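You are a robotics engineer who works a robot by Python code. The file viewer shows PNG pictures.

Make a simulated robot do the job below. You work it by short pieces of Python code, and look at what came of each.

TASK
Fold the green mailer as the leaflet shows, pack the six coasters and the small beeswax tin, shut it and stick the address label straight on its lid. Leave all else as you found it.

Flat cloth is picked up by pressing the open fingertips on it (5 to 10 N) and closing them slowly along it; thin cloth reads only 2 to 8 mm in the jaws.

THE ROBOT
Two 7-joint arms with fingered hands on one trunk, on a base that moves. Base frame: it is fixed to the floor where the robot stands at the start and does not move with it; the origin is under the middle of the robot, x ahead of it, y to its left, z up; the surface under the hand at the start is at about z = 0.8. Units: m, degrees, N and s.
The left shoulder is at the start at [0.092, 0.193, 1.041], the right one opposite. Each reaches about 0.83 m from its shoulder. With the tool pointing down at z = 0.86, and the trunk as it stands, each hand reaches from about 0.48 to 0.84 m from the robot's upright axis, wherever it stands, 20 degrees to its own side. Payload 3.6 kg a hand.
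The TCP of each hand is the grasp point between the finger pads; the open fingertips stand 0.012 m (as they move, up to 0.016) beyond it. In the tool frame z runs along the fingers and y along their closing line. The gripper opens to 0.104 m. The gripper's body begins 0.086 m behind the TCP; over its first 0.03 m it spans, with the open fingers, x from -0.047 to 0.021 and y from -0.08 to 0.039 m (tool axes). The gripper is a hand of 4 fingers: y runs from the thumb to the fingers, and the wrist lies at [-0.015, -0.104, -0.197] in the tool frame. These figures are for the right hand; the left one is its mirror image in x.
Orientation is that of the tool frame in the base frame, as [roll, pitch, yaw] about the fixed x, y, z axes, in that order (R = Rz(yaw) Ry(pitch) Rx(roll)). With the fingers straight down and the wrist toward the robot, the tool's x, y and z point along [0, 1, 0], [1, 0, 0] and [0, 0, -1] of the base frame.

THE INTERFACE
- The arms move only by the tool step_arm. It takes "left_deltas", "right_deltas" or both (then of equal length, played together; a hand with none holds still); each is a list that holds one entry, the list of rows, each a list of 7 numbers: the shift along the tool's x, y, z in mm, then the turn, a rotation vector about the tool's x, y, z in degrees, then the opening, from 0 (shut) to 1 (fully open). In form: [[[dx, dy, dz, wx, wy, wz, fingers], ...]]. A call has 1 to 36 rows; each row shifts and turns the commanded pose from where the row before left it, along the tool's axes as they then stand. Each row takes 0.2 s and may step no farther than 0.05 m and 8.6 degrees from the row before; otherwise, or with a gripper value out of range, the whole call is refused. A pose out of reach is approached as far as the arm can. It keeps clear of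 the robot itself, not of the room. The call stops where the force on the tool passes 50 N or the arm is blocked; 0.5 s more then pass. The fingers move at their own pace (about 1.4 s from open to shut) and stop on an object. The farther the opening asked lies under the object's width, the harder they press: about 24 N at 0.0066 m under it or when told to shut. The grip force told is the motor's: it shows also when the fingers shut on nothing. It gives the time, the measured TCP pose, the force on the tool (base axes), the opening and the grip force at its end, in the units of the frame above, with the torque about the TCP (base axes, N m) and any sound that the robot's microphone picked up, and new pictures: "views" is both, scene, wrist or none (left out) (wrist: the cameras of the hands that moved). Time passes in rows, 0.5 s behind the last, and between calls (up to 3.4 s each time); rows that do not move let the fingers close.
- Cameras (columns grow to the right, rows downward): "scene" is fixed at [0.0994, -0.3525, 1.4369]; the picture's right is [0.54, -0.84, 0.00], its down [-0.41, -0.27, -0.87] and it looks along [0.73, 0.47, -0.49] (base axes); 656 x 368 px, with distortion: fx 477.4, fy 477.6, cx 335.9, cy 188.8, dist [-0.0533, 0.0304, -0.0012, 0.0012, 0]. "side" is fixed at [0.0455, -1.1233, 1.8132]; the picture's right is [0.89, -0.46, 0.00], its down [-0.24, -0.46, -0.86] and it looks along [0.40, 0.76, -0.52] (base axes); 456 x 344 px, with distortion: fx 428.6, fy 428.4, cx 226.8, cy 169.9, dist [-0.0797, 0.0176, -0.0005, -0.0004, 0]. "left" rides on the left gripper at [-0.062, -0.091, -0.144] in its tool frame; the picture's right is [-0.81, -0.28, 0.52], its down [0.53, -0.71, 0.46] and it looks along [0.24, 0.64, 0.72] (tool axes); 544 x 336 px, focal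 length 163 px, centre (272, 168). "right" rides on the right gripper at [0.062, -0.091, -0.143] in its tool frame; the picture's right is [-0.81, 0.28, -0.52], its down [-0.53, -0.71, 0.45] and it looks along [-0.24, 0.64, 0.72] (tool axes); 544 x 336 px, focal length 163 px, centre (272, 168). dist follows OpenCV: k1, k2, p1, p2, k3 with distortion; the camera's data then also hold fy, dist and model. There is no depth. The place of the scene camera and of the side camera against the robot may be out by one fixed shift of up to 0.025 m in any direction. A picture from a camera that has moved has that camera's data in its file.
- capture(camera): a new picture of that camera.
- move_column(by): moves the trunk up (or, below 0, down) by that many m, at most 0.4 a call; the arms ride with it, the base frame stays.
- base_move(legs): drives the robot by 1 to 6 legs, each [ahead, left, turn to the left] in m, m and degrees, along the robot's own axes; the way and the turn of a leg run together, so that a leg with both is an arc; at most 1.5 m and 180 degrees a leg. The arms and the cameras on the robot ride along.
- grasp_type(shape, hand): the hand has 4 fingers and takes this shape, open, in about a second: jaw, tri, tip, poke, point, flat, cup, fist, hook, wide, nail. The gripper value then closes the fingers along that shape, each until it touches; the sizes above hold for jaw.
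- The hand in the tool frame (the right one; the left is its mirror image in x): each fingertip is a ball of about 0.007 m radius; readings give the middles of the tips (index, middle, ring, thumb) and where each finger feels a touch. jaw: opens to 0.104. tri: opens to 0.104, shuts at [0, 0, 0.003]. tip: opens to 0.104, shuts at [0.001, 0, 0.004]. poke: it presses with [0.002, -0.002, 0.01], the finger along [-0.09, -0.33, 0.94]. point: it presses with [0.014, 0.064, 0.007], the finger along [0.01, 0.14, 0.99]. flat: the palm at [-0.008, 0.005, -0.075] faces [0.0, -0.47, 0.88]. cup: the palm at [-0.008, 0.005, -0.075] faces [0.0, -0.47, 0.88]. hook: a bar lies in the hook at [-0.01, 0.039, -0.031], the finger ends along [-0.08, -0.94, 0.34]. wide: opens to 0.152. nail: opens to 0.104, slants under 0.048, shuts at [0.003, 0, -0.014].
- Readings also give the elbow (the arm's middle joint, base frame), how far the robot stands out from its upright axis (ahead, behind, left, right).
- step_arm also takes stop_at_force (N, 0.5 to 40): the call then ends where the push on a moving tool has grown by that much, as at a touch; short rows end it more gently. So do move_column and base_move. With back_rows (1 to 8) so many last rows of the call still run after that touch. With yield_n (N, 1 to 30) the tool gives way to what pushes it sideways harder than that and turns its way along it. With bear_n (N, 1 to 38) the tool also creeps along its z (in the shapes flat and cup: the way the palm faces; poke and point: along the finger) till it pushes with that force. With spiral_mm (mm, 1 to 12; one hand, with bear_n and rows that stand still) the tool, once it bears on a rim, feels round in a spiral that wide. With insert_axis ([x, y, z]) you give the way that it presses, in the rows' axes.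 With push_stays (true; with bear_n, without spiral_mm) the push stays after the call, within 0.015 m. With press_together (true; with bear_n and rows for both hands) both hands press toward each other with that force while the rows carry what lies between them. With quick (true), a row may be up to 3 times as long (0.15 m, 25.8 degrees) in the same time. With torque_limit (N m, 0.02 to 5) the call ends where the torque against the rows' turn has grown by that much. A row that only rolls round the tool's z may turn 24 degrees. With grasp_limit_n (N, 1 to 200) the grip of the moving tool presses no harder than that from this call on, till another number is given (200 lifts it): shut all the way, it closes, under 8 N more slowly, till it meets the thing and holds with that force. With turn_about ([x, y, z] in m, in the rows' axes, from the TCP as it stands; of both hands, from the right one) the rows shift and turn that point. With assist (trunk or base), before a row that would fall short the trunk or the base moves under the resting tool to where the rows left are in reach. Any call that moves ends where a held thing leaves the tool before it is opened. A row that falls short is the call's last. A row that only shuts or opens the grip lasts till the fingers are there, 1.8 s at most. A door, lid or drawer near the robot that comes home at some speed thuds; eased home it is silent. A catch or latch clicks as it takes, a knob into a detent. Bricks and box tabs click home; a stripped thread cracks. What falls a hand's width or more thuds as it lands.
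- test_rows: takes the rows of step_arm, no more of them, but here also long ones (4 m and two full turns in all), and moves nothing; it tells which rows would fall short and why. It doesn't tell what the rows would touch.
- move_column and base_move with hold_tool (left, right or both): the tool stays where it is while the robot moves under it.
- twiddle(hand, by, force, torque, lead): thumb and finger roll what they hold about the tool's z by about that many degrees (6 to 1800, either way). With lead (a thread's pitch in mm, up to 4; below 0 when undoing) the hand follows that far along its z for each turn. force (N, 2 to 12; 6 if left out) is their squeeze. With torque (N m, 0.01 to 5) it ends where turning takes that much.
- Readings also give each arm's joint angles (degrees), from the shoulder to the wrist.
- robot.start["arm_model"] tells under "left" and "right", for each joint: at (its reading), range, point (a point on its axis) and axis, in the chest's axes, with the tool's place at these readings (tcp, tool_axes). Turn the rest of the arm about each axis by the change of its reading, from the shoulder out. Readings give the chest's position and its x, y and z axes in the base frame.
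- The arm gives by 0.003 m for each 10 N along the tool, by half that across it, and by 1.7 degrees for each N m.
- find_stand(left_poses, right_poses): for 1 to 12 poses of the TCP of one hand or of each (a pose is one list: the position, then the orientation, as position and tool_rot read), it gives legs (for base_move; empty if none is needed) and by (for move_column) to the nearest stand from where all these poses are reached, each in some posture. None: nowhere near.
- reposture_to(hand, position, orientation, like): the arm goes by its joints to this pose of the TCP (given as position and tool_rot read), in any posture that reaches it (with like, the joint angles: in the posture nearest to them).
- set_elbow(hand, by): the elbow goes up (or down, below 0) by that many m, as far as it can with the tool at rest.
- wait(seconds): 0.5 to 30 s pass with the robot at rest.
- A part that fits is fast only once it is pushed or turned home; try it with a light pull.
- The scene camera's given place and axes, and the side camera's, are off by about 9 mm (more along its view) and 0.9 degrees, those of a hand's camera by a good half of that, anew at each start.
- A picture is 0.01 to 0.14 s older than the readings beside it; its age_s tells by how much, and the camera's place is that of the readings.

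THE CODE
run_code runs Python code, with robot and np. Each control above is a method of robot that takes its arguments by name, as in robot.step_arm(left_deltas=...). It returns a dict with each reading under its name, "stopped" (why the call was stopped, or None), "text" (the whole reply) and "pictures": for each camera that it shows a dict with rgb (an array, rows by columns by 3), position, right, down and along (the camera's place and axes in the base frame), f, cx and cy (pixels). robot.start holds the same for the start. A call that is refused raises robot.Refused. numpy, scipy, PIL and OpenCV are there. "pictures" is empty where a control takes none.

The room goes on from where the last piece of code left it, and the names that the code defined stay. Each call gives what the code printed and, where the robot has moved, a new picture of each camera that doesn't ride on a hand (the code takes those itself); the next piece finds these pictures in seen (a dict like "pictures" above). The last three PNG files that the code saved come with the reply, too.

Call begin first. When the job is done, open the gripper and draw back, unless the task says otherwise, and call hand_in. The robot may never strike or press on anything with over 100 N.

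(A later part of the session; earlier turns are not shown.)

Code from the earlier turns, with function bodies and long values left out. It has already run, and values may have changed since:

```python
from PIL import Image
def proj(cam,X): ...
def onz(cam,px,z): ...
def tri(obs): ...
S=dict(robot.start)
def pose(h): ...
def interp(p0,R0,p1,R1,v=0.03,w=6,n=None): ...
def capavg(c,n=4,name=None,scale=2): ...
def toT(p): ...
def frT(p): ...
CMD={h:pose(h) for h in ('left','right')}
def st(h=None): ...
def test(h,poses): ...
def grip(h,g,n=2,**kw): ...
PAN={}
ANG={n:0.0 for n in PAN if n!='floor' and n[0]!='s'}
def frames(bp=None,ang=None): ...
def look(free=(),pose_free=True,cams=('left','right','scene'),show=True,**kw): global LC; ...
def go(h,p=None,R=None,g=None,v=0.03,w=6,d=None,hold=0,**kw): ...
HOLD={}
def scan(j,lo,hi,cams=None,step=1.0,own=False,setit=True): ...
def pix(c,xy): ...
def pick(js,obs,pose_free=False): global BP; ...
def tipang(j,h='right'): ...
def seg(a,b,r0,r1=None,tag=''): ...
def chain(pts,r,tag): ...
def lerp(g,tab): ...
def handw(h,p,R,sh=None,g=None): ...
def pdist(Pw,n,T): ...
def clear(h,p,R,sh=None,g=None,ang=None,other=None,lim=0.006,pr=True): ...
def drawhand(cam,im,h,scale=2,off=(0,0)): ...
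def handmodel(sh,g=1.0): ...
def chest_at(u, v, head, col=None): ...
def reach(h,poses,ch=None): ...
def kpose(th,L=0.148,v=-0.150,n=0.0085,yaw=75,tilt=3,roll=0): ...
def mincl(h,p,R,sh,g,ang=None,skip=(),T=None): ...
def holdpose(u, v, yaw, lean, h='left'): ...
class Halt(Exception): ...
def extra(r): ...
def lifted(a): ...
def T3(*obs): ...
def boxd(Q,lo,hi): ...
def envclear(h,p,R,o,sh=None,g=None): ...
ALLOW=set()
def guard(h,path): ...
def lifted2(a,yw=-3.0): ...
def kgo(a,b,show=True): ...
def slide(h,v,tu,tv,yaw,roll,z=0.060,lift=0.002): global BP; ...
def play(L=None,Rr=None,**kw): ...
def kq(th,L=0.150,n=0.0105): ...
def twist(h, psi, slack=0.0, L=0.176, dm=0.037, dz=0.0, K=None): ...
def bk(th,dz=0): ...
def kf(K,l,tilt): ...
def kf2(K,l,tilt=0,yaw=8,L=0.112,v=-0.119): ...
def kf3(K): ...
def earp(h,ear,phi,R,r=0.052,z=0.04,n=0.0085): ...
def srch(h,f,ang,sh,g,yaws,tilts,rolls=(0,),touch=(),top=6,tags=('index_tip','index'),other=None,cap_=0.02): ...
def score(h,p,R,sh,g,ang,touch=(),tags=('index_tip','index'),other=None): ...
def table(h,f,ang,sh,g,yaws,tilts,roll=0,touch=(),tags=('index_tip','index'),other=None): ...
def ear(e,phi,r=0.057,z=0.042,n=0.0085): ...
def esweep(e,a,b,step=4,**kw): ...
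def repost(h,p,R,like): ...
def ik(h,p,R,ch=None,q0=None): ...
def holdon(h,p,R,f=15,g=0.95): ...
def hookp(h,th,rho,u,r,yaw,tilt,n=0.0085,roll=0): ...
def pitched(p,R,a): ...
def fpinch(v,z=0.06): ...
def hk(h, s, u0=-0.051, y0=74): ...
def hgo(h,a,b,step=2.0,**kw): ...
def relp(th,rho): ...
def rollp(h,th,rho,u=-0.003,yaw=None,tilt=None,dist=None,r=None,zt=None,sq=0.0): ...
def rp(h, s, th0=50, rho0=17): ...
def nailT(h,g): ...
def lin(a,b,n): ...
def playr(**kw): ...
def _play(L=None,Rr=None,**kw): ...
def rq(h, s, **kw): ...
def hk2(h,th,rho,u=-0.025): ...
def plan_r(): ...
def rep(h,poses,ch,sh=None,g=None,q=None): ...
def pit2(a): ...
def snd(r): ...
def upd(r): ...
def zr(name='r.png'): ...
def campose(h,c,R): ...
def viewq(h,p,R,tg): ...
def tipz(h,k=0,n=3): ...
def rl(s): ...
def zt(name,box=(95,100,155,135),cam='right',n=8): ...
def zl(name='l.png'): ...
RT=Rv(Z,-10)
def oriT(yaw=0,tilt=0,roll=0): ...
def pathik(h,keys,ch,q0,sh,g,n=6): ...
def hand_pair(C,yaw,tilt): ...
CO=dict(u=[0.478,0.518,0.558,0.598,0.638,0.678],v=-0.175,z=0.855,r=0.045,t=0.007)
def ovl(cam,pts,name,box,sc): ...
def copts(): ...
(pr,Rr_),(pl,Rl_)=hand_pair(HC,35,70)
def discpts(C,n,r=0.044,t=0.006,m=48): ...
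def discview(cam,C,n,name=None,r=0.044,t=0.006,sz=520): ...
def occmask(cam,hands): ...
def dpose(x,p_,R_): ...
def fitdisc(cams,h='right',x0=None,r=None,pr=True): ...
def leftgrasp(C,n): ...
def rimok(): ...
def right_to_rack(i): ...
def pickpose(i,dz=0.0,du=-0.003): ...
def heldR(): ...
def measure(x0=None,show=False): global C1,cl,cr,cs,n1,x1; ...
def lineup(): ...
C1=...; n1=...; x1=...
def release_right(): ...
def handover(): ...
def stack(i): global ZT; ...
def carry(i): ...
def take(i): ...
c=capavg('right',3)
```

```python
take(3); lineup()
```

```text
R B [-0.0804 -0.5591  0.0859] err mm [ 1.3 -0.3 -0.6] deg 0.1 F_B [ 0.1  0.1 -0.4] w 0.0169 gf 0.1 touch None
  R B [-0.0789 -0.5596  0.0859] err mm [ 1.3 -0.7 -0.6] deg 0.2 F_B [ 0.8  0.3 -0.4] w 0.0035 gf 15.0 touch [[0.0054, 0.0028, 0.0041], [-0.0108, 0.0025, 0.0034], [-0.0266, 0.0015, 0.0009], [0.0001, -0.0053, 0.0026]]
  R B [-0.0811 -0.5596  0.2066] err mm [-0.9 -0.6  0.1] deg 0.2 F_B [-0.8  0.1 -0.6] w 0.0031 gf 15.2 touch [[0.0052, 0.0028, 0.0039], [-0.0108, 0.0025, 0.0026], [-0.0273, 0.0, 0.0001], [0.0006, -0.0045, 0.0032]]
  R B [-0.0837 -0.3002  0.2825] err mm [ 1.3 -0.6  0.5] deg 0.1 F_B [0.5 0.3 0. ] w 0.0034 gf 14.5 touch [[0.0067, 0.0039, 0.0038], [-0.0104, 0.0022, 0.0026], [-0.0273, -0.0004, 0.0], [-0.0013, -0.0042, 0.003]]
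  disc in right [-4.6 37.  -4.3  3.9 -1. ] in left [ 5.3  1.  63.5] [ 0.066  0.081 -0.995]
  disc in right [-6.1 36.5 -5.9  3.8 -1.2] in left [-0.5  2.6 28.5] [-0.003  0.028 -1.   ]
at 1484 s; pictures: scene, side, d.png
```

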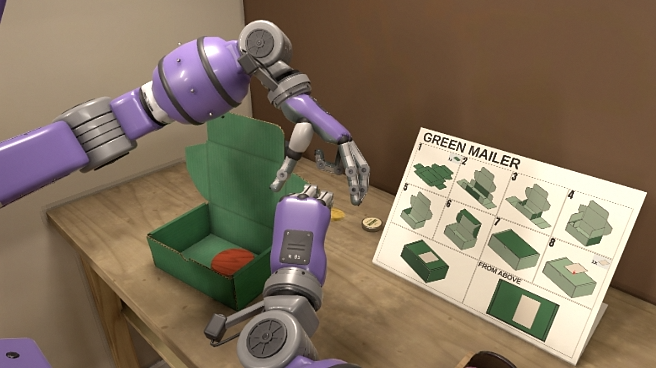

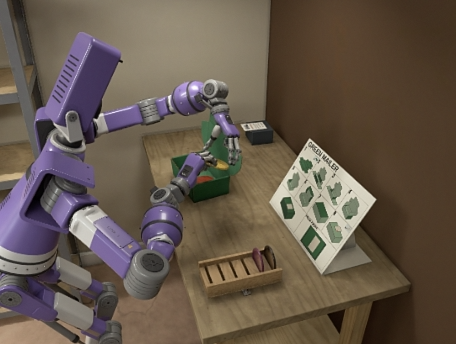

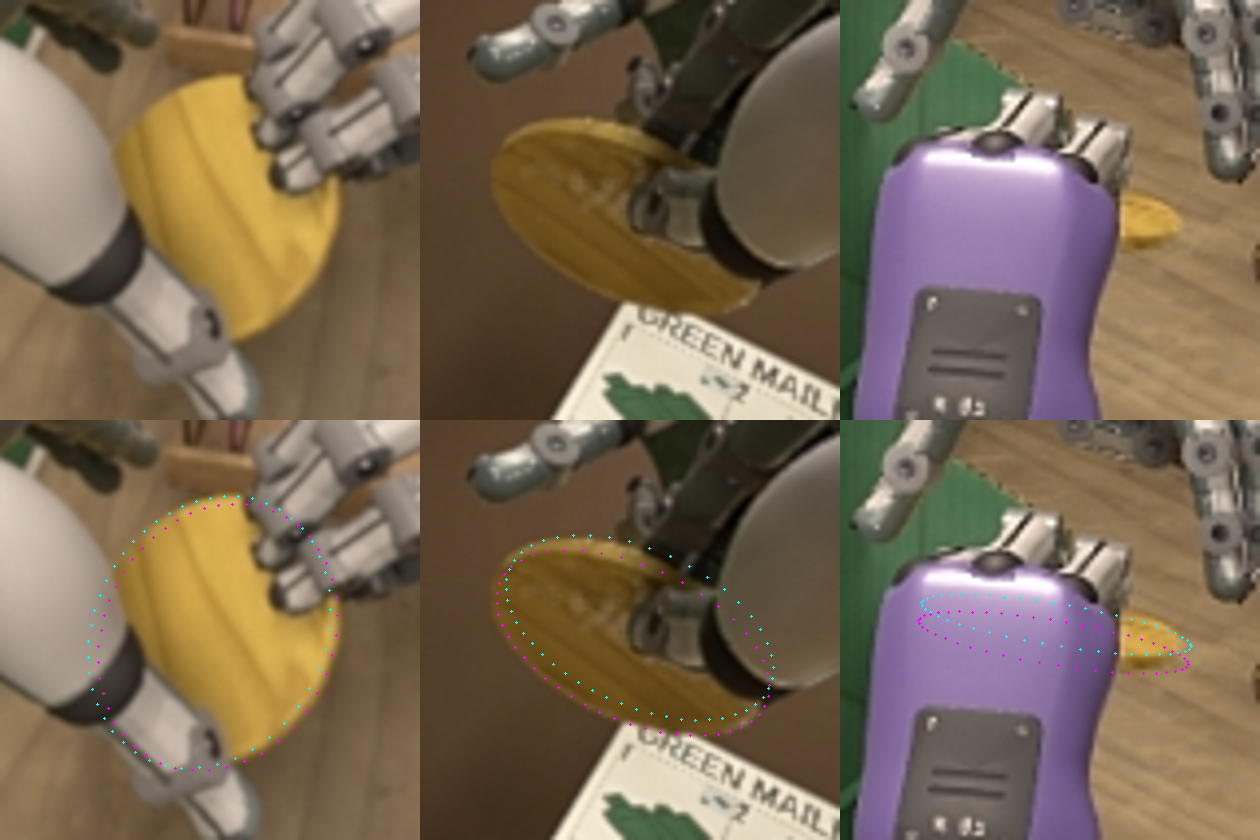

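```python
C1=C1+pose('right')[1][:,0]*0.0015
handover(); stack(3); right_to_rack(4)
c=capavg('right',3); ovl(c,copts(),'r.png',(100,80,400,300),2)
```

```text
L B [-0.0511 -0.2886  0.2681] err mm [ 0.9  0.4 -0. ] deg 0.3 F_B [ 0.2 -1.3  0.1] w 0.0877 gf 7.1 touch [[-0.0074, 0.044, 0.0039], [0.0069, 0.0444, 0.0037], None, [0.0001, -0.0448, -0.0014]]
  R B [-0.0847 -0.2995  0.2817] err mm [ 0.3  0.1 -0.3] deg 0.3 F_B [-0.9  0.7 -0.4] w 0.0022 gf 14.8 touch [[0.0058, 0.0031, 0.0039], [-0.0112, 0.0022, 0.0025], [-0.0269, -0.0006, 0.0002], [-0.0008, -0.0042, 0.0032]]
[[ -9.4  49.6   3.7]
 [  9.4  49.5   3.8]
 [ 25.2  -3.7 -66. ]
 [  0.3 -51.1   3.7]]
  disc in right [ 11.5  41.3 -20.7   4.4  -0.9] in left [  3.8 -16.5   0.4] [ 0.012  0.239 -0.971]
Traceback (most recent call last):
  File "code190", line 2, in <module>
    handover(); stack(3); right_to_rack(4)
    ~~~~~~~~^^
  File "code184", line 13, in handover
    if not ok: print((ft*1000).round(1)); measure(x1,show=True); raise Halt('rim grip doubtful')
                                                                 ^^^^^^^^^^^^^^^^^^^^^^^^^^^^^^^
Halt: rim grip doubtful
at 1490 s; pictures: scene, side, d.png
```

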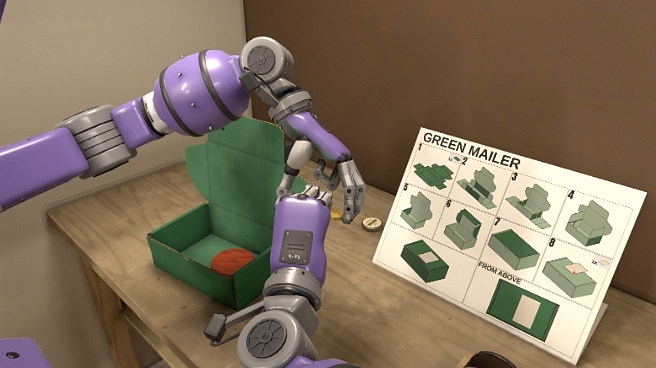

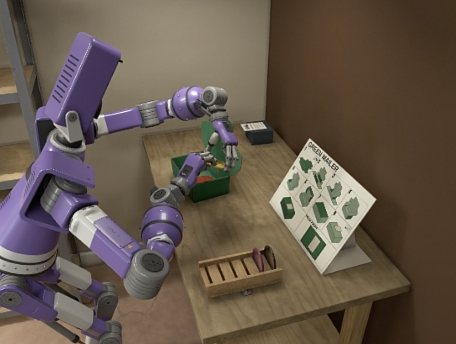

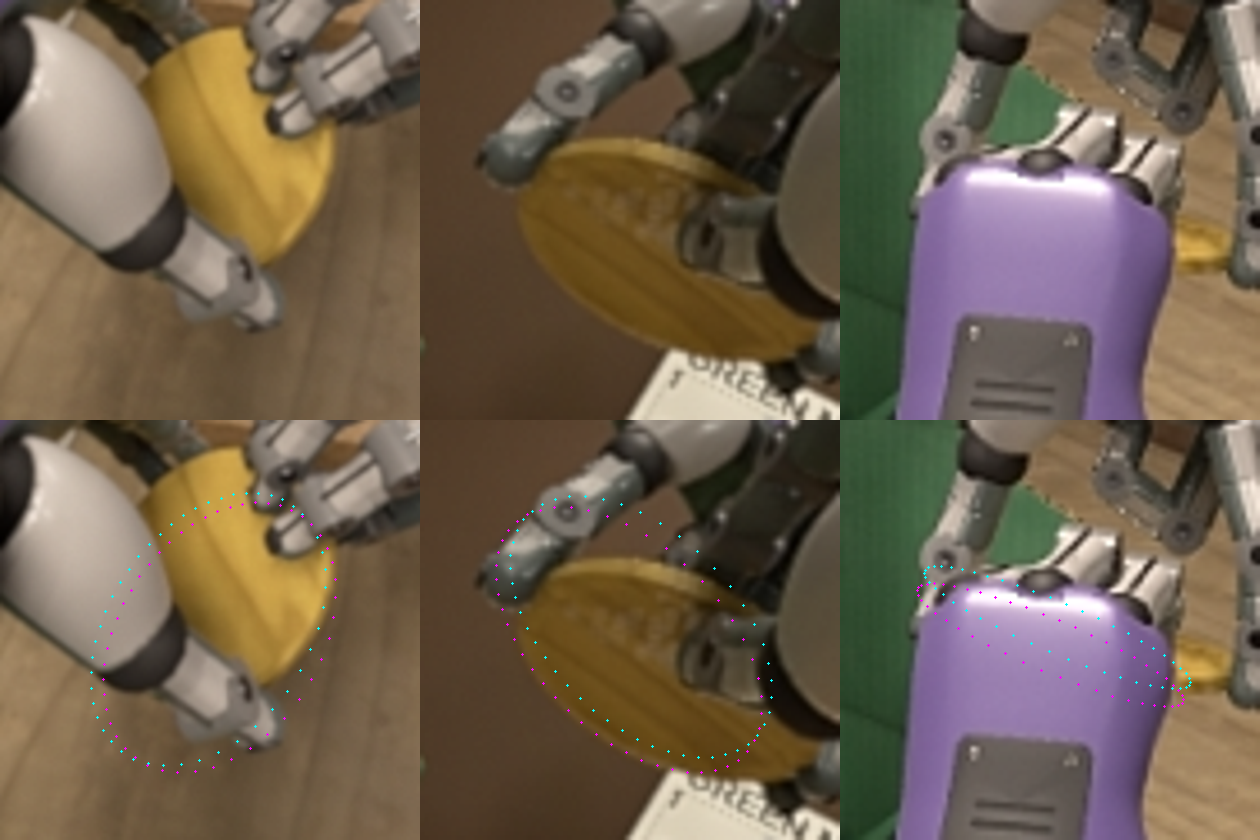

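```python
def handover():
    pg,Rg=leftgrasp(C1,n1)
    r=go('left',pg,Rg,v=0.005,w=2,hold=2,stop_at_force=3)
    if r['stopped']: st(); raise Halt('left stopped')
    grip('left',0.7,n=6,grasp_limit_n=7); go('left',hold=2); st()
    t=S.get('left_touch'); ft=np.array(S['left_fingertips'])
    ok=t is not None and all(t[k] is not None and -0.0025<t[k][2]<0.0065 for k in(0,1,3)) and 0.080<S['left_gripper_width']<0.093
    if not ok: print((ft*1000).round(1)); measure(x1,show=True); raise Halt('rim grip doubtful')
    release_right()
release_right(); stack(3); right_to_rack(4)
c=capavg('right',3); ovl(c,copts(),'r.png',(100,80,400,300),2)
```

```text
L B [-0.0511 -0.2884  0.268 ] err mm [ 0.9  0.6 -0.1] deg 0.3 F_B [ 0.3 -0.3  0. ] w 0.0876 gf 7.2 touch [[-0.0081, 0.0434, 0.0035], [0.0063, 0.044, 0.0039], None, [-0.0001, -0.0445, -0.0012]]
  L B [-0.0513 -0.2885  0.268 ] err mm [ 0.7  0.5 -0.1] deg 0.3 F_B [-0.4 -0.2 -0.3] w 0.0876 gf 7.0 touch [[-0.0073, 0.0438, 0.0041], [0.0064, 0.0443, 0.0036], None, [-0.0002, -0.0455, -0.0011]]
  L B [ 0.01   -0.0253  0.0837] err mm [ 0.  -0.3 -1.3] deg 0.2 F_B [ 0.1  0.  -0.2] w 0.0883 gf 7.1 touch [[-0.0077, 0.0425, 0.0035], [0.0074, 0.043, 0.0051], None, [0.0006, -0.0448, -0.0005]]
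   TXT ["stopped in row 9 (left hand): the force on the tool changed by as much as was asked; the commanded pose now lies on the row's line, as far along as the tool got"]
  STOPPED: stopped in row 9 (left hand): the force on the tool changed by as much as was asked; the commanded pose now lies on the row's line, as far a
  L B [ 0.0099 -0.0241  0.0281] err mm [0.8 0.6 0.1] deg 0.3 F_B [-1.2  0.3 -0.2] w 0.0856 gf 6.9 touch [[-0.0084, 0.0433, 0.0031], [0.0084, 0.0435, 0.0045], None, [0.0009, -0.0464, -0.0009]]
  R B [-0.0409 -0.5657  0.1157] err mm [ 1.3 -0.9 -0.8] deg 0.3 F_B [-0.1 -0.1  0.2] w 0.0193 gf 0.0 touch None
at 1517 s; pictures: scene, side, l.png, r.png
```

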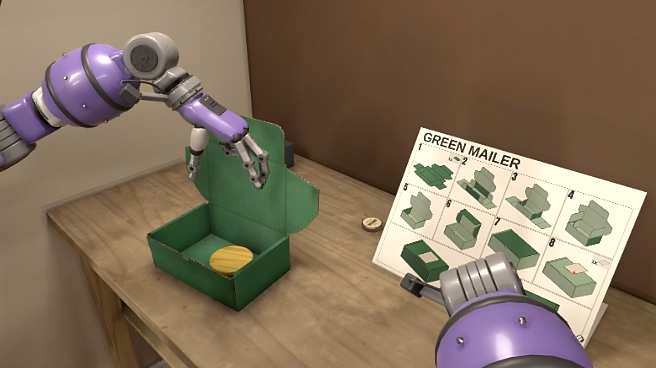

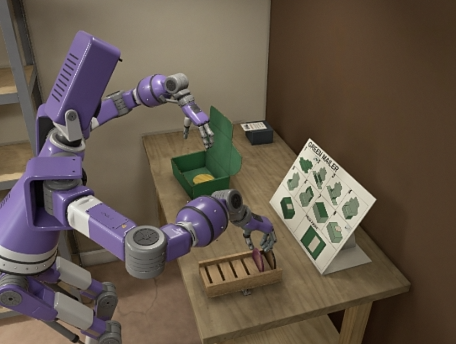

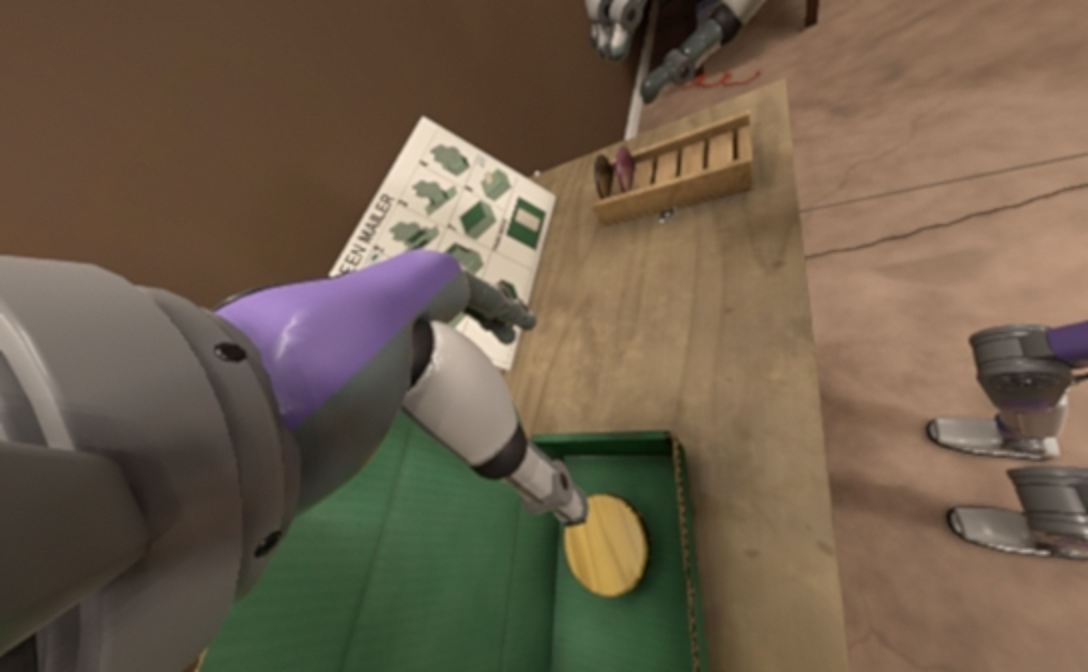

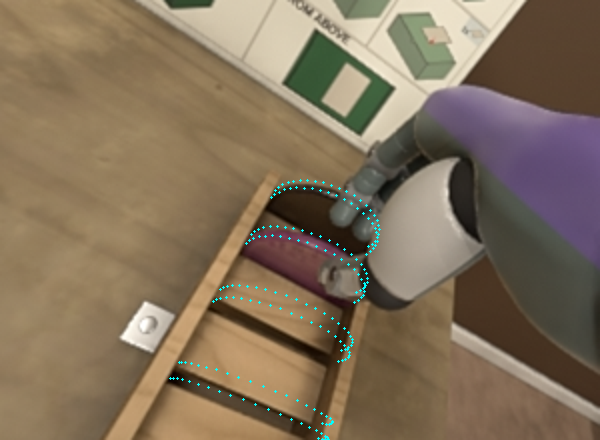

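```python
take(4); lineup()
```

```text
R B [-0.0417 -0.5641  0.0858] err mm [ 0.5  0.7 -0.7] deg 0.3 F_B [-0.3 -0.2 -0.2] w 0.0163 gf 0.1 touch None
  R B [-0.0392 -0.5655  0.0859] err mm [ 1.5 -0.4 -0.6] deg 0.3 F_B [ 0.9 -0.   0.2] w 0.0024 gf 15.2 touch [[0.0056, 0.0022, 0.0033], [-0.0105, 0.0022, 0.0042], [-0.028, 0.001, 0.0012], [0.0004, -0.0048, 0.0017]]
  R B [-0.0401 -0.5658  0.205 ] err mm [-0.  -0.6 -1.5] deg 0.2 F_B [-0.2  0.2  0.1] w 0.003 gf 14.8 touch [[0.008, 0.0031, 0.0041], [-0.01, 0.0007, 0.0043], [-0.0271, -0.0005, 0.0003], [0.001, -0.0053, 0.0013]]
  R B [-0.0846 -0.3003  0.2833] err mm [ 0.4 -0.7  1.3] deg 0.2 F_B [ 0.3  0.3 -0.7] w 0.0028 gf 15.2 touch [[0.006, 0.0044, 0.0041], [-0.0099, 0.001, 0.0026], [-0.0275, -0.0013, -0.0007], [-0.0009, -0.0046, 0.0023]]
  disc in right [-6.5 33.3 -5.6  3.7 -0.8] in left [ 0.4  3.5 63.7] [ 0.071  0.095 -0.993]
  disc in right [-4.8 36.3 -7.4  1.8 -1.7] in left [ 2.7 -0.9 28.8] [-0.034  0.031 -0.999]
at 1533 s; pictures: scene, side, d.png
```

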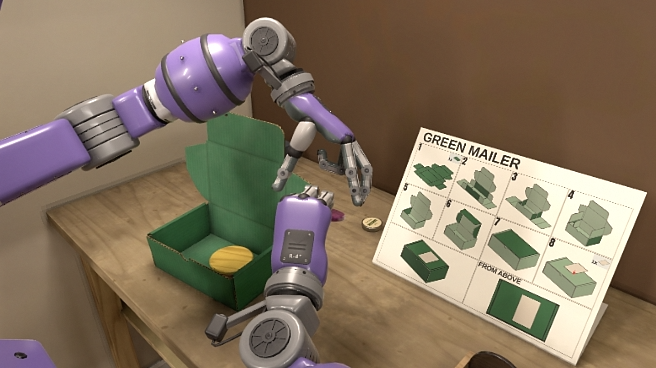

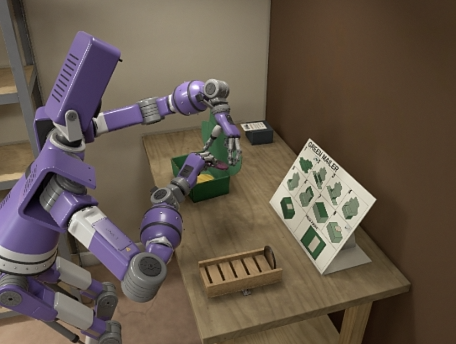

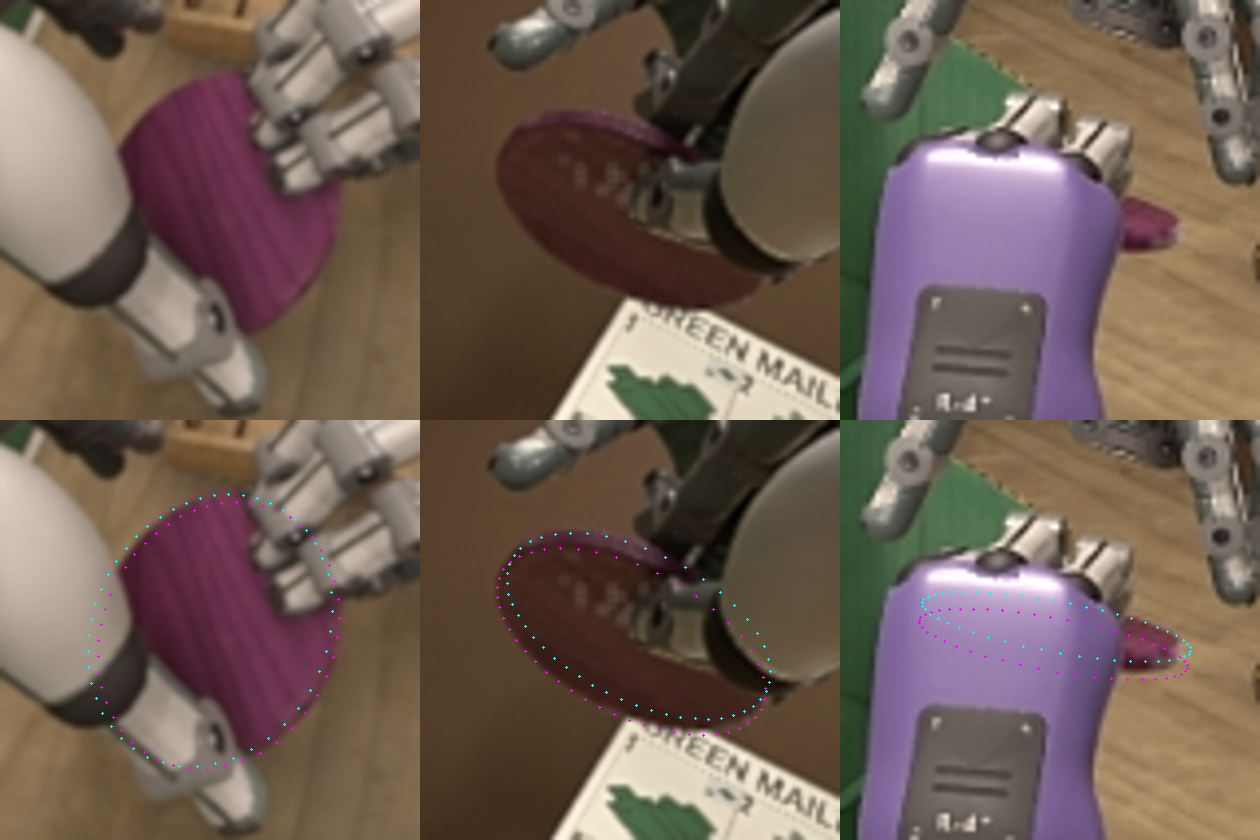

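```python
C1=C1+pose('right')[1]@[0.001,0.0006,0]
handover(); stack(4); right_to_rack(5)
c=capavg('right',3); ovl(c,copts(),'r.png',(100,80,400,300),2)
```

```text
L B [-0.0509 -0.2909  0.268 ] err mm [ 1.1 -1.2 -0.3] deg 0.3 F_B [0.1 0.7 0.3] w 0.0823 gf 6.9 touch [[-0.0074, 0.0455, 0.0021], [0.0085, 0.0441, 0.0015], None, [0.0002, -0.0439, 0.0016]]
  R B [-0.0844 -0.3016  0.2811] err mm [ 0.7 -2.  -0.9] deg 0.5 F_B [ 0.3 -0.8  0.7] w 0.0024 gf 14.9 touch [[0.0063, 0.0033, 0.0037], [-0.0104, 0.0021, 0.0041], [-0.0267, -0.0002, -0.0004], [-0.0006, -0.0045, 0.0019]]
  L B [-0.0509 -0.291   0.2681] err mm [ 1.1 -1.3 -0.2] deg 0.3 F_B [0.1 0.3 0. ] w 0.0791 gf 6.9 touch [[-0.0083, 0.0464, -0.0029], [0.0077, 0.0446, -0.0058], None, [0.0002, -0.0425, 0.0007]]
  L B [-0.051  -0.2911  0.2683] err mm [ 1.  -1.4 -0. ] deg 0.3 F_B [-0.6  0.7 -0.3] w 0.079 gf 6.9 touch [[-0.0086, 0.0455, -0.004], [0.0064, 0.0445, -0.0064], None, [0.0, -0.0431, -0.0005]]
  L B [ 0.011  -0.0246  0.0844] err mm [ 1.   0.4 -0.6] deg 0.2 F_B [-0.4  0.1  0.2] w 0.0809 gf 7.6 touch [[-0.0085, 0.0457, -0.0033], [0.0075, 0.0453, -0.006], None, [0.0001, -0.0428, 0.0002]]
   TXT ["stopped in row 5 (left hand): the force on the tool changed by as much as was asked; the commanded pose now lies on the row's line, as far along as the tool got"]
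  STOPPED: stopped in row 5 (left hand): the force on the tool changed by as much as was asked; the commanded pose now lies on the row's line, as far a
  L B [ 0.01   -0.0249  0.04  ] err mm [-0.1  0.4  0.3] deg 0.2 F_B [-0.5 -0.6  0.8] w 0.0801 gf 6.6 touch [[-0.0086, 0.0465, -0.0031], [0.007, 0.0443, 0.0002], None, [-0.0001, -0.0448, 0.0005]]
  R B [-0.0022 -0.5711  0.1159] err mm [ 0.5 -0.2 -0.6] deg 0.2 F_B [ 0.1 -0.1 -0.2] w 0.0205 gf 0.0 touch None
at 1568 s; pictures: scene, side, l.png, r.png
```

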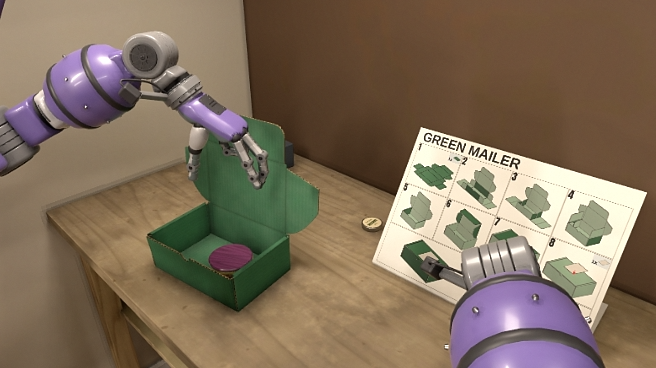

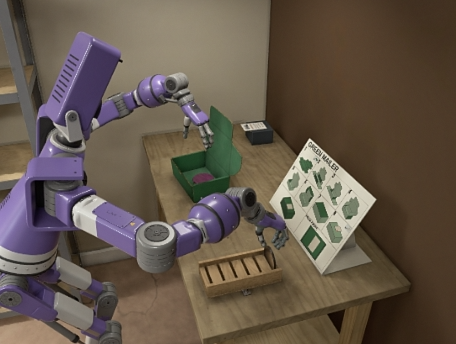

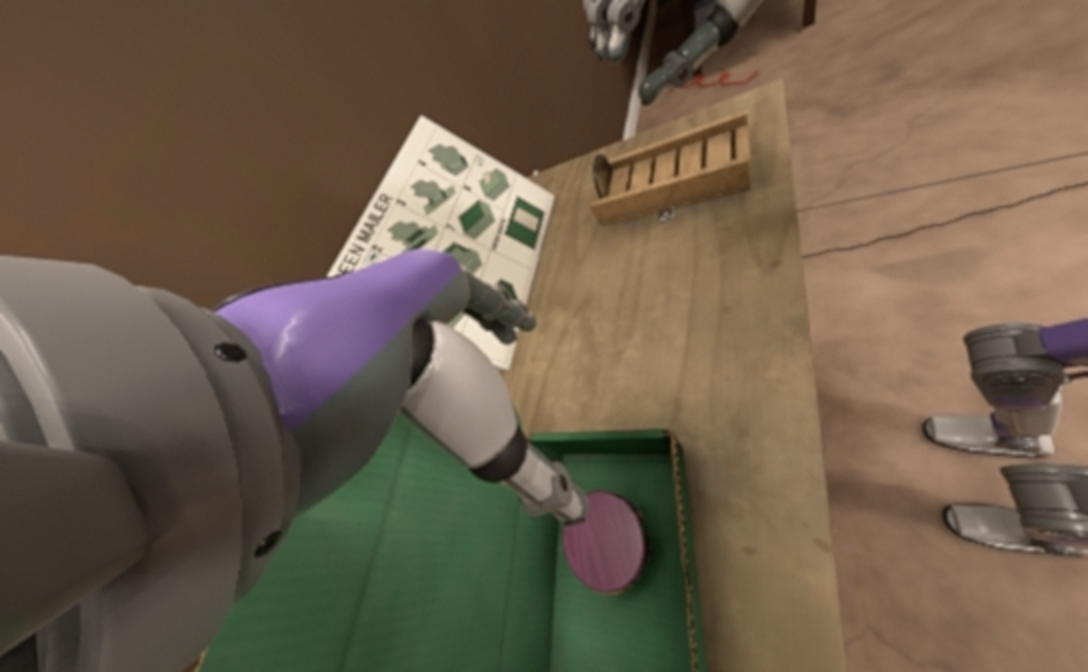

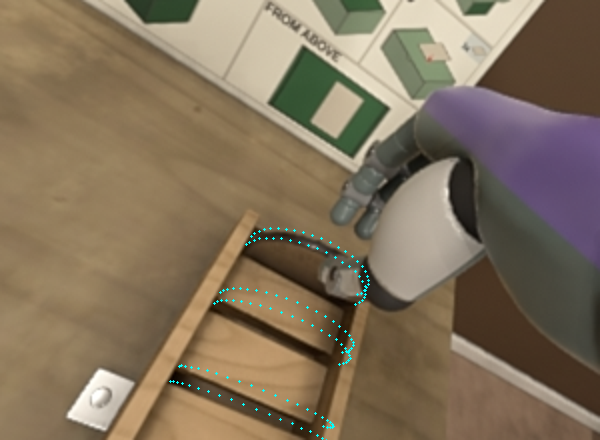

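```python
ZT=0.037
take(5); lineup()
```

```text
R B [-0.0025 -0.5697  0.0861] err mm [ 0.2  1.2 -0.4] deg 0.2 F_B [ 0.2 -0.4 -0.3] w 0.0154 gf 0.0 touch None
  R B [-0.0015 -0.5702  0.0864] err mm [-0.3  1.  -0.1] deg 0.3 F_B [ 1.8 -0.2  0.3] w 0.002 gf 14.9 touch [[0.0055, 0.0027, 0.0038], [-0.0109, 0.0024, 0.0032], [-0.0276, 0.002, 0.0012], [-0.0001, -0.0045, 0.0035]]
  R B [ 0.     -0.5706  0.2066] err mm [-0.   0.7  0.1] deg 0.3 F_B [ 0.2  0.4 -0.4] w 0.0026 gf 14.8 touch [[0.0065, 0.0046, 0.0043], [-0.0115, 0.0011, 0.0046], [-0.0273, -0.0011, 0.0012], [-0.0002, -0.0042, 0.0028]]
  R B [-0.0859 -0.3002  0.2838] err mm [-0.9 -0.6  1.8] deg 0.2 F_B [ 0.3 -0.2 -0.6] w 0.0014 gf 15.4 touch [[0.0062, 0.0036, 0.0035], [-0.0109, 0.0016, 0.005], [-0.0269, -0.0001, 0.0003], [-0.0011, -0.0037, 0.0031]]
  disc in right [-5.9 35.2 -6.1  3.  -1.4] in left [ 2.3  4.9 63.6] [ 0.056  0.11  -0.992]
  disc in right [-6.  37.4 -8.3  1.2 -1.4] in left [ 3.7 -0.3 27.5] [-0.035  0.038 -0.999]
at 1588 s; pictures: scene, side, d.png
```

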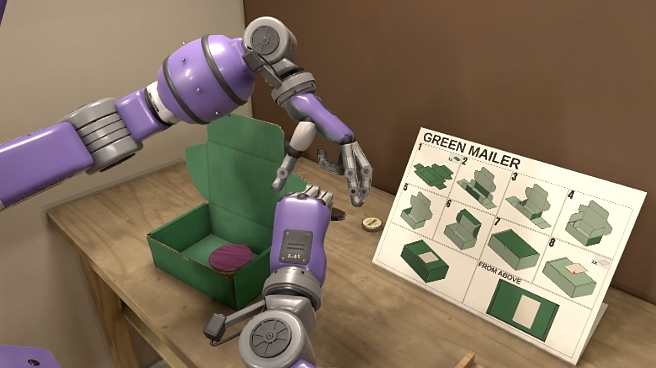

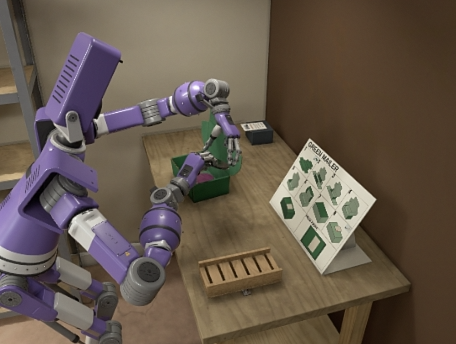

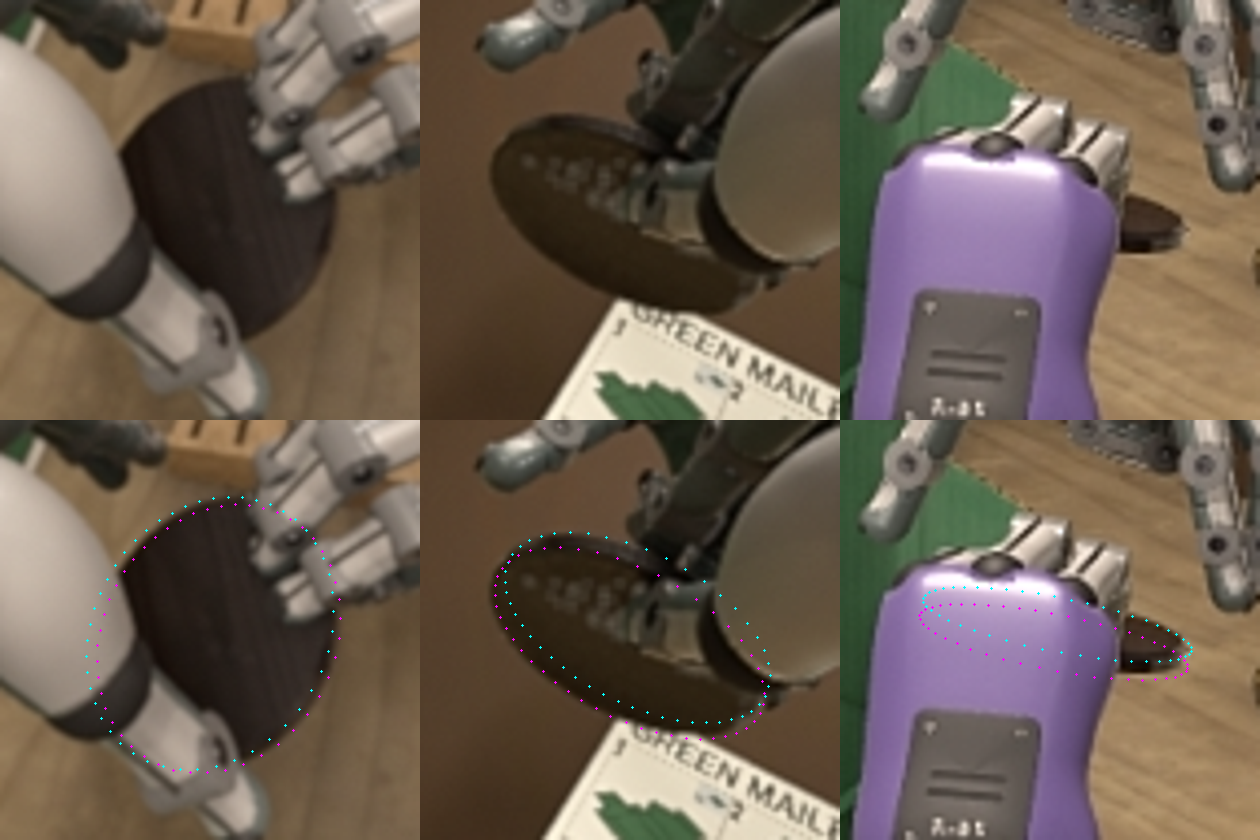

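```python
x1=np.array([-0.0048,0.036,-6.5/57.3,2.5/57.3,-0.0006]); C1,n1=dpose(x1,*pose('right'))
handover(); stack(5); look(None)
```

```text
L B [-0.0521 -0.2907  0.2719] err mm [ 0.7 -0.5  0.8] deg 0.5 F_B [-0.3  0.7 -0. ] w 0.0903 gf 7.0 touch [[-0.0083, 0.0455, 0.0013], [0.0068, 0.046, 0.0044], None, [-0.0002, -0.0423, 0.0021]]
  R B [-0.0847 -0.3004  0.283 ] err mm [ 0.3 -0.8  1. ] deg 0.4 F_B [ 0.5 -0.8 -0.1] w 0.0018 gf 15.2 touch [[0.0063, 0.0037, 0.0046], [-0.0107, 0.0023, 0.0038], [-0.028, -0.0002, 0.0005], [-0.0015, -0.004, 0.0021]]
  L B [-0.0521 -0.2908  0.2719] err mm [ 0.7 -0.6  0.8] deg 0.5 F_B [-0.1  0.3 -0.1] w 0.0904 gf 6.7 touch [[-0.0073, 0.046, 0.0004], [0.0065, 0.0467, 0.0048], None, [0.0002, -0.0412, 0.0019]]
  L B [-0.0522 -0.2908  0.272 ] err mm [ 0.6 -0.6  0.9] deg 0.5 F_B [-0.1  0.3  0.3] w 0.0878 gf 7.3 touch [[-0.006, 0.0456, 0.0014], [0.0069, 0.0461, 0.0041], None, [0.0005, -0.043, 0.0023]]
  L B [ 0.011  -0.0241  0.0853] err mm [1.  0.9 0.3] deg 0.3 F_B [ 0.  -0.3 -0.1] w 0.0875 gf 7.2 touch [[-0.008, 0.0459, 0.0002], [0.0072, 0.047, 0.0042], None, [-0.0004, -0.0427, 0.0026]]
   TXT ["stopped in row 8 (left hand): the force on the tool changed by as much as was asked; the commanded pose now lies on the row's line, as far along as the tool got"]
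  STOPPED: stopped in row 8 (left hand): the force on the tool changed by as much as was asked; the commanded pose now lies on the row's line, as far a
  L B [ 0.0109 -0.0237  0.0436] err mm [ 0.6  1.  -0.6] deg 0.3 F_B [-0.   0.8  0.1] w 0.0862 gf 6.9 touch [[-0.007, 0.0459, 0.001], [0.0073, 0.0458, 0.0041], None, [-0.0004, -0.0426, 0.0022]]
at 1614 s; pictures: scene, side, l.png, r.png, s.png
```

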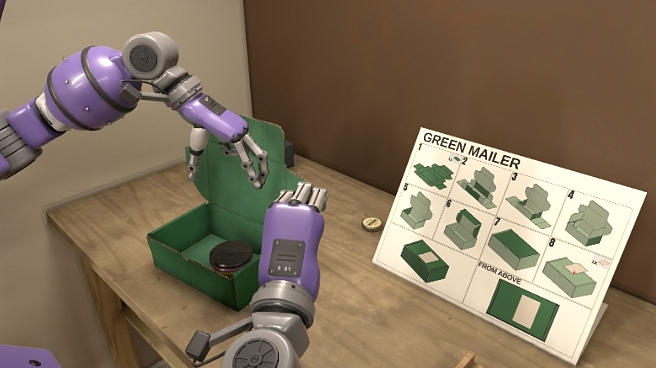

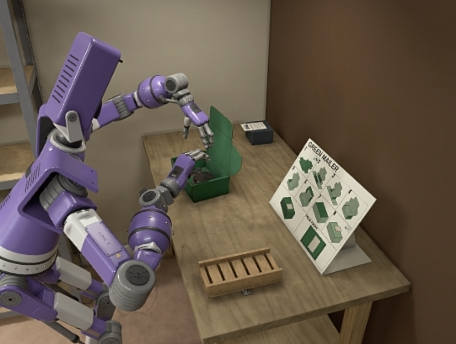

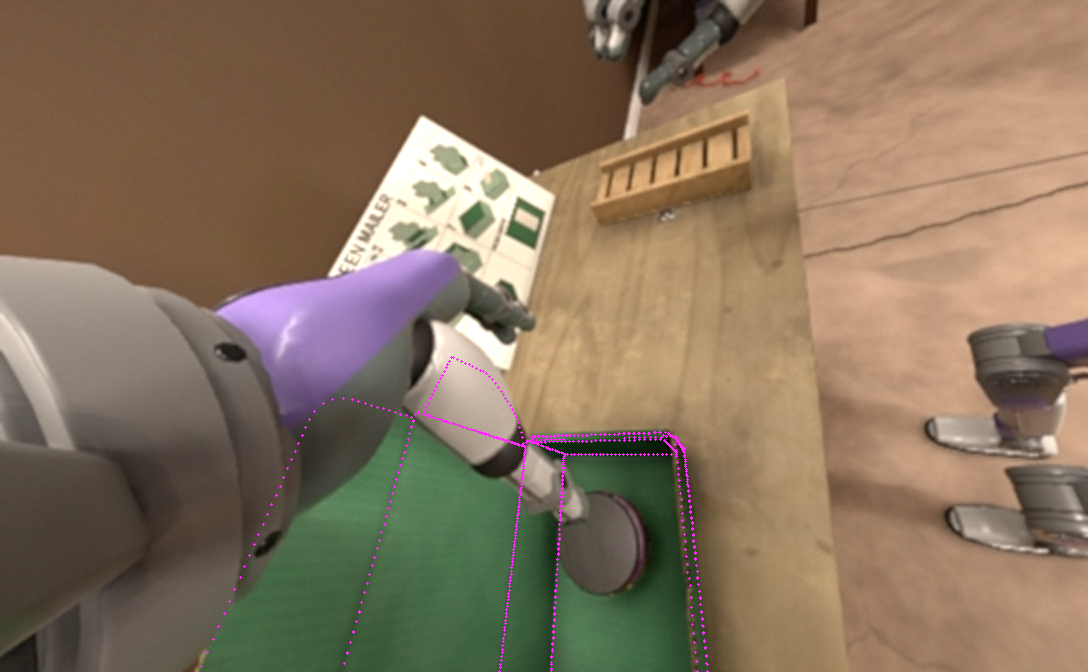

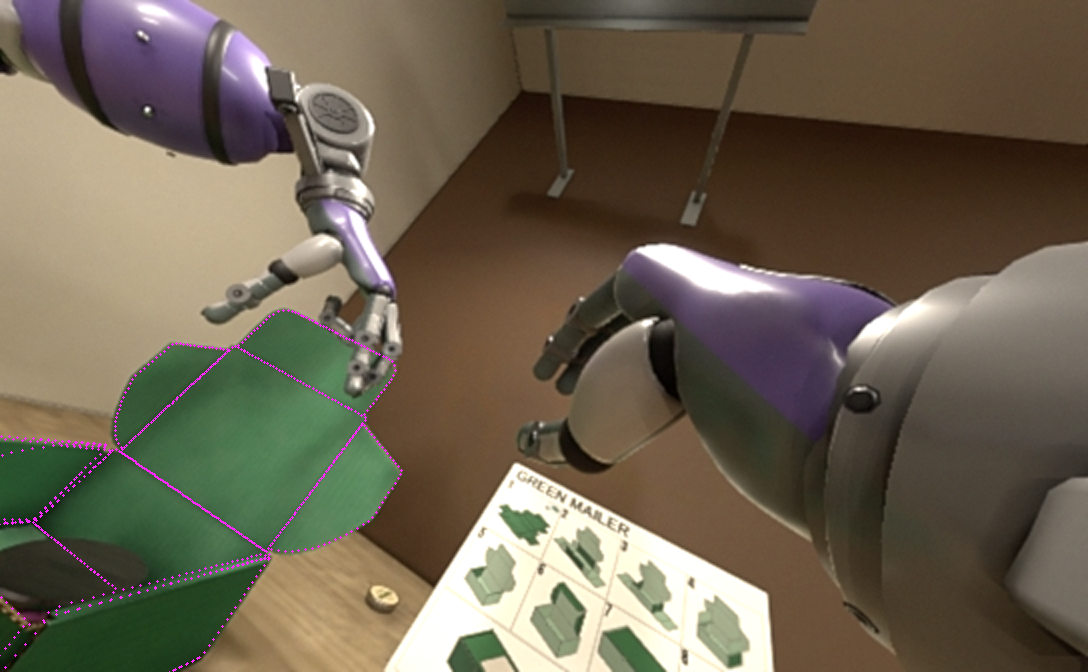

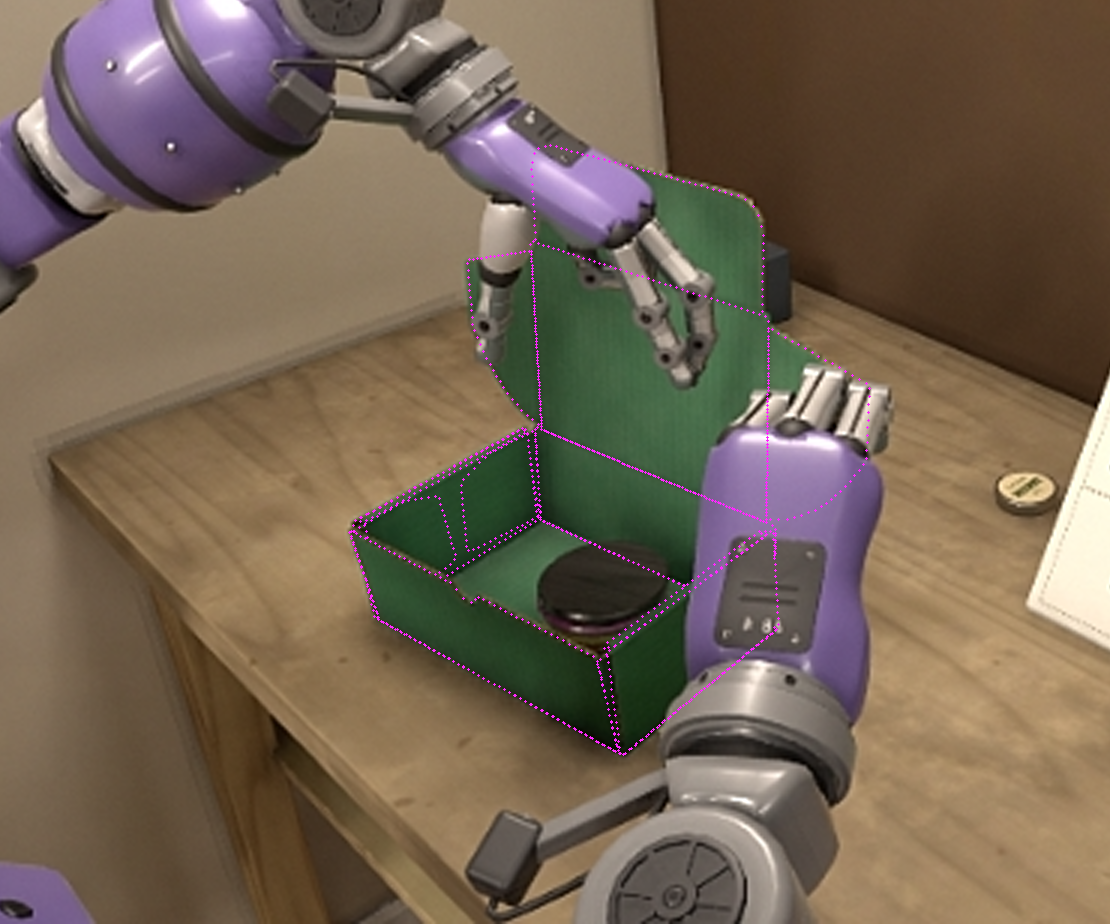

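```python
print(S['stands out'], S['trunk travel left (down, up)'], toT(S['chest position']), np.array(S['chest axes']).round(2))
cs=capavg('scene',6); cr=capavg('right',6)
def zoomc(cam,P_,hw,sz=500):
    x,y=proj(cam,np.array([P_]))[0]; box=(int(x)-hw,int(y)-hw,int(x)+hw,int(y)+hw)
    return np.array(Image.fromarray(cam['rgb']).crop(box).resize((sz,sz),Image.LANCZOS)),box
tin=frT([0.93,0.27,0.81])
a,b1=zoomc(cs,tin,20); b,b2=zoomc(cr,tin,20); print(b1,b2)
Image.fromarray(np.hstack([a,b])).save('d.png')
```

```text
[0.579, 0.261, 0.513, 0.518] [-0.389, 0.148] [0.092  0.0992 1.1658] [[ 0.86 -0.16 -0.49]
 [ 0.18  0.98  0.  ]
 [ 0.48 -0.09  0.87]]
(349, 201, 389, 241) (170, 276, 210, 316)
at 1614 s; pictures: d.png
```

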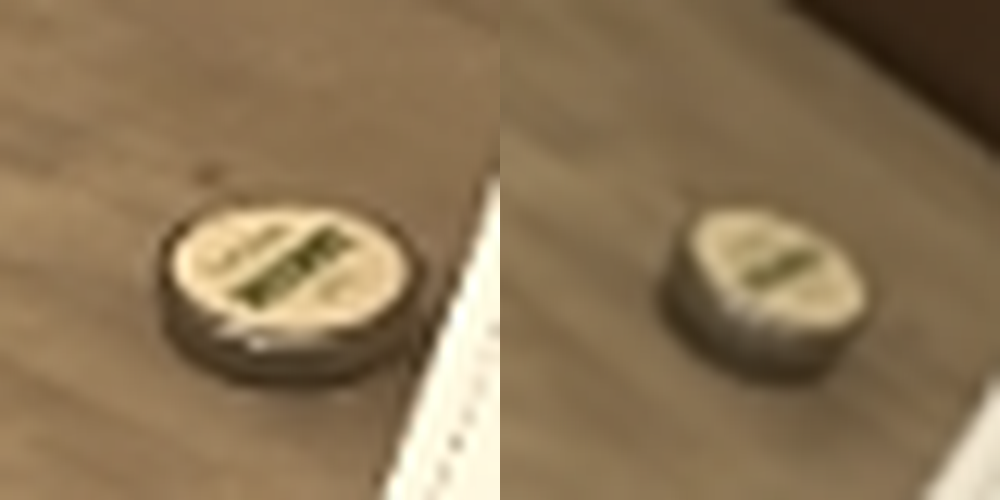

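```python
Xt,e=tri([(cs,(371.86,221.78)),(cr,(191.66,297.1))]); print(toT(Xt),e)
for z in(0.812,0.816,0.82): print(z,toT(onz(cs,(371.86,221.78),z)),toT(onz(cr,(191.66,297.1),z)))
def armclear(h,p,R,o,sh,g,ang=None):
    Pw,r,t=handw(h,p,R,sh,g); s=np.linspace(0,1,9)[:,None]; fa=o[3]+(o[5]-o[3])*s; rr=np.interp(s[:,0],[0,0.25,0.45,0.7,1],[0.06,0.045,0.062,0.066,0.05])
    Q=np.vstack([Pw,fa]); r=np.concatenate([r,rr]); an=dict(ANG); an.update(ang or {}); T=frames(None,an)
    d={n:(pdist(Q,n,T)-r).min() for n in PAN}; d.update(envclear(h,p,R,o,sh,g)); m=min(d,key=d.get); return m,d[m]
TN=frT([0.928,0.265,0.8])
for (u,v,hd) in[(0.035,0.099,-10),(0.12,0.10,-10),(0.12,0.2,-10),(0.18,0.15,-10),(0.12,0.1,5),(0.15,0.05,15)]:
    for col in (1.165,1.08):
        ch=chest_at(u,v,hd,col); best=[]
        for yaw in(0,15,30,45,60):
            for tilt in(0,15,30):
                R=oriT(yaw,tilt); p=TN+[0,0,0.014]
                q,e,o=ik('right',p,R,ch,[110,40,-80,70,60,-50,40])
                if e<1:
                    m,d=armclear('right',p,R,o,'jaw',0.7); best.append((round(d,3),m,yaw,tilt,q.round(0).astype(int).tolist()))
        best.sort(reverse=True); print((u,v,hd,col),best[:2],[b for b in best if b[3]==0][:1])
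```

```text
[0.935  0.2666 0.8084] [0.26, 0.23]
0.812 [0.931 0.264 0.812] [0.9256 0.2622 0.812 ]
0.816 [0.9261 0.2602 0.816 ] [0.9162 0.2582 0.816 ]
0.82 [0.9211 0.2563 0.82  ] [0.9069 0.2543 0.82  ]
(0.035, 0.099, -10, 1.165) [] []
(0.035, 0.099, -10, 1.08) [] []
(0.12, 0.1, -10, 1.165) [] []
(0.12, 0.1, -10, 1.08) [] []
(0.12, 0.2, -10, 1.165) [] []
(0.12, 0.2, -10, 1.08) [(np.float64(-0.009), 'dr', 15, 30, [109, -3, -85, 33, 21, -25, 62])] []
(0.18, 0.15, -10, 1.165) [] []
(0.18, 0.15, -10, 1.08) [(np.float64(-0.001), 'dr', 15, 15, [112, -7, -84, 40, 40, -44, 49]), (np.float64(-0.009), 'dr', 15, 30, [106, 1, -86, 56, 10, -42, 74])] []
(0.12, 0.1, 5, 1.165) [] []
(0.12, 0.1, 5, 1.08) [(np.float64(-0.009), 'dr', 15, 30, [108, 8, -85, 44, 13, -37, 75]), (np.float64(-0.016), 'leaflet', 30, 30, [109, 13, -85, 44, 31, -20, 52])] []
(0.15, 0.05, 15, 1.165) [(np.float64(-0.009), 'dr', 15, 30, [96, 12, -88, 40, 0, -37, 92]), (np.float64(-0.016), 'leaflet', 45, 30, [100, 16, -100, 30, 16, 5, 76])] []
(0.15, 0.05, 15, 1.08) [(np.float64(0.001), 'leaflet', 15, 15, [112, 17, -83, 50, 35, -51, 61]), (np.float64(-0.009), 'dr', 15, 30, [107, 22, -85, 63, 9, -51, 82])] []
at 1614 s; pictures: none, as the robot has not moved
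```

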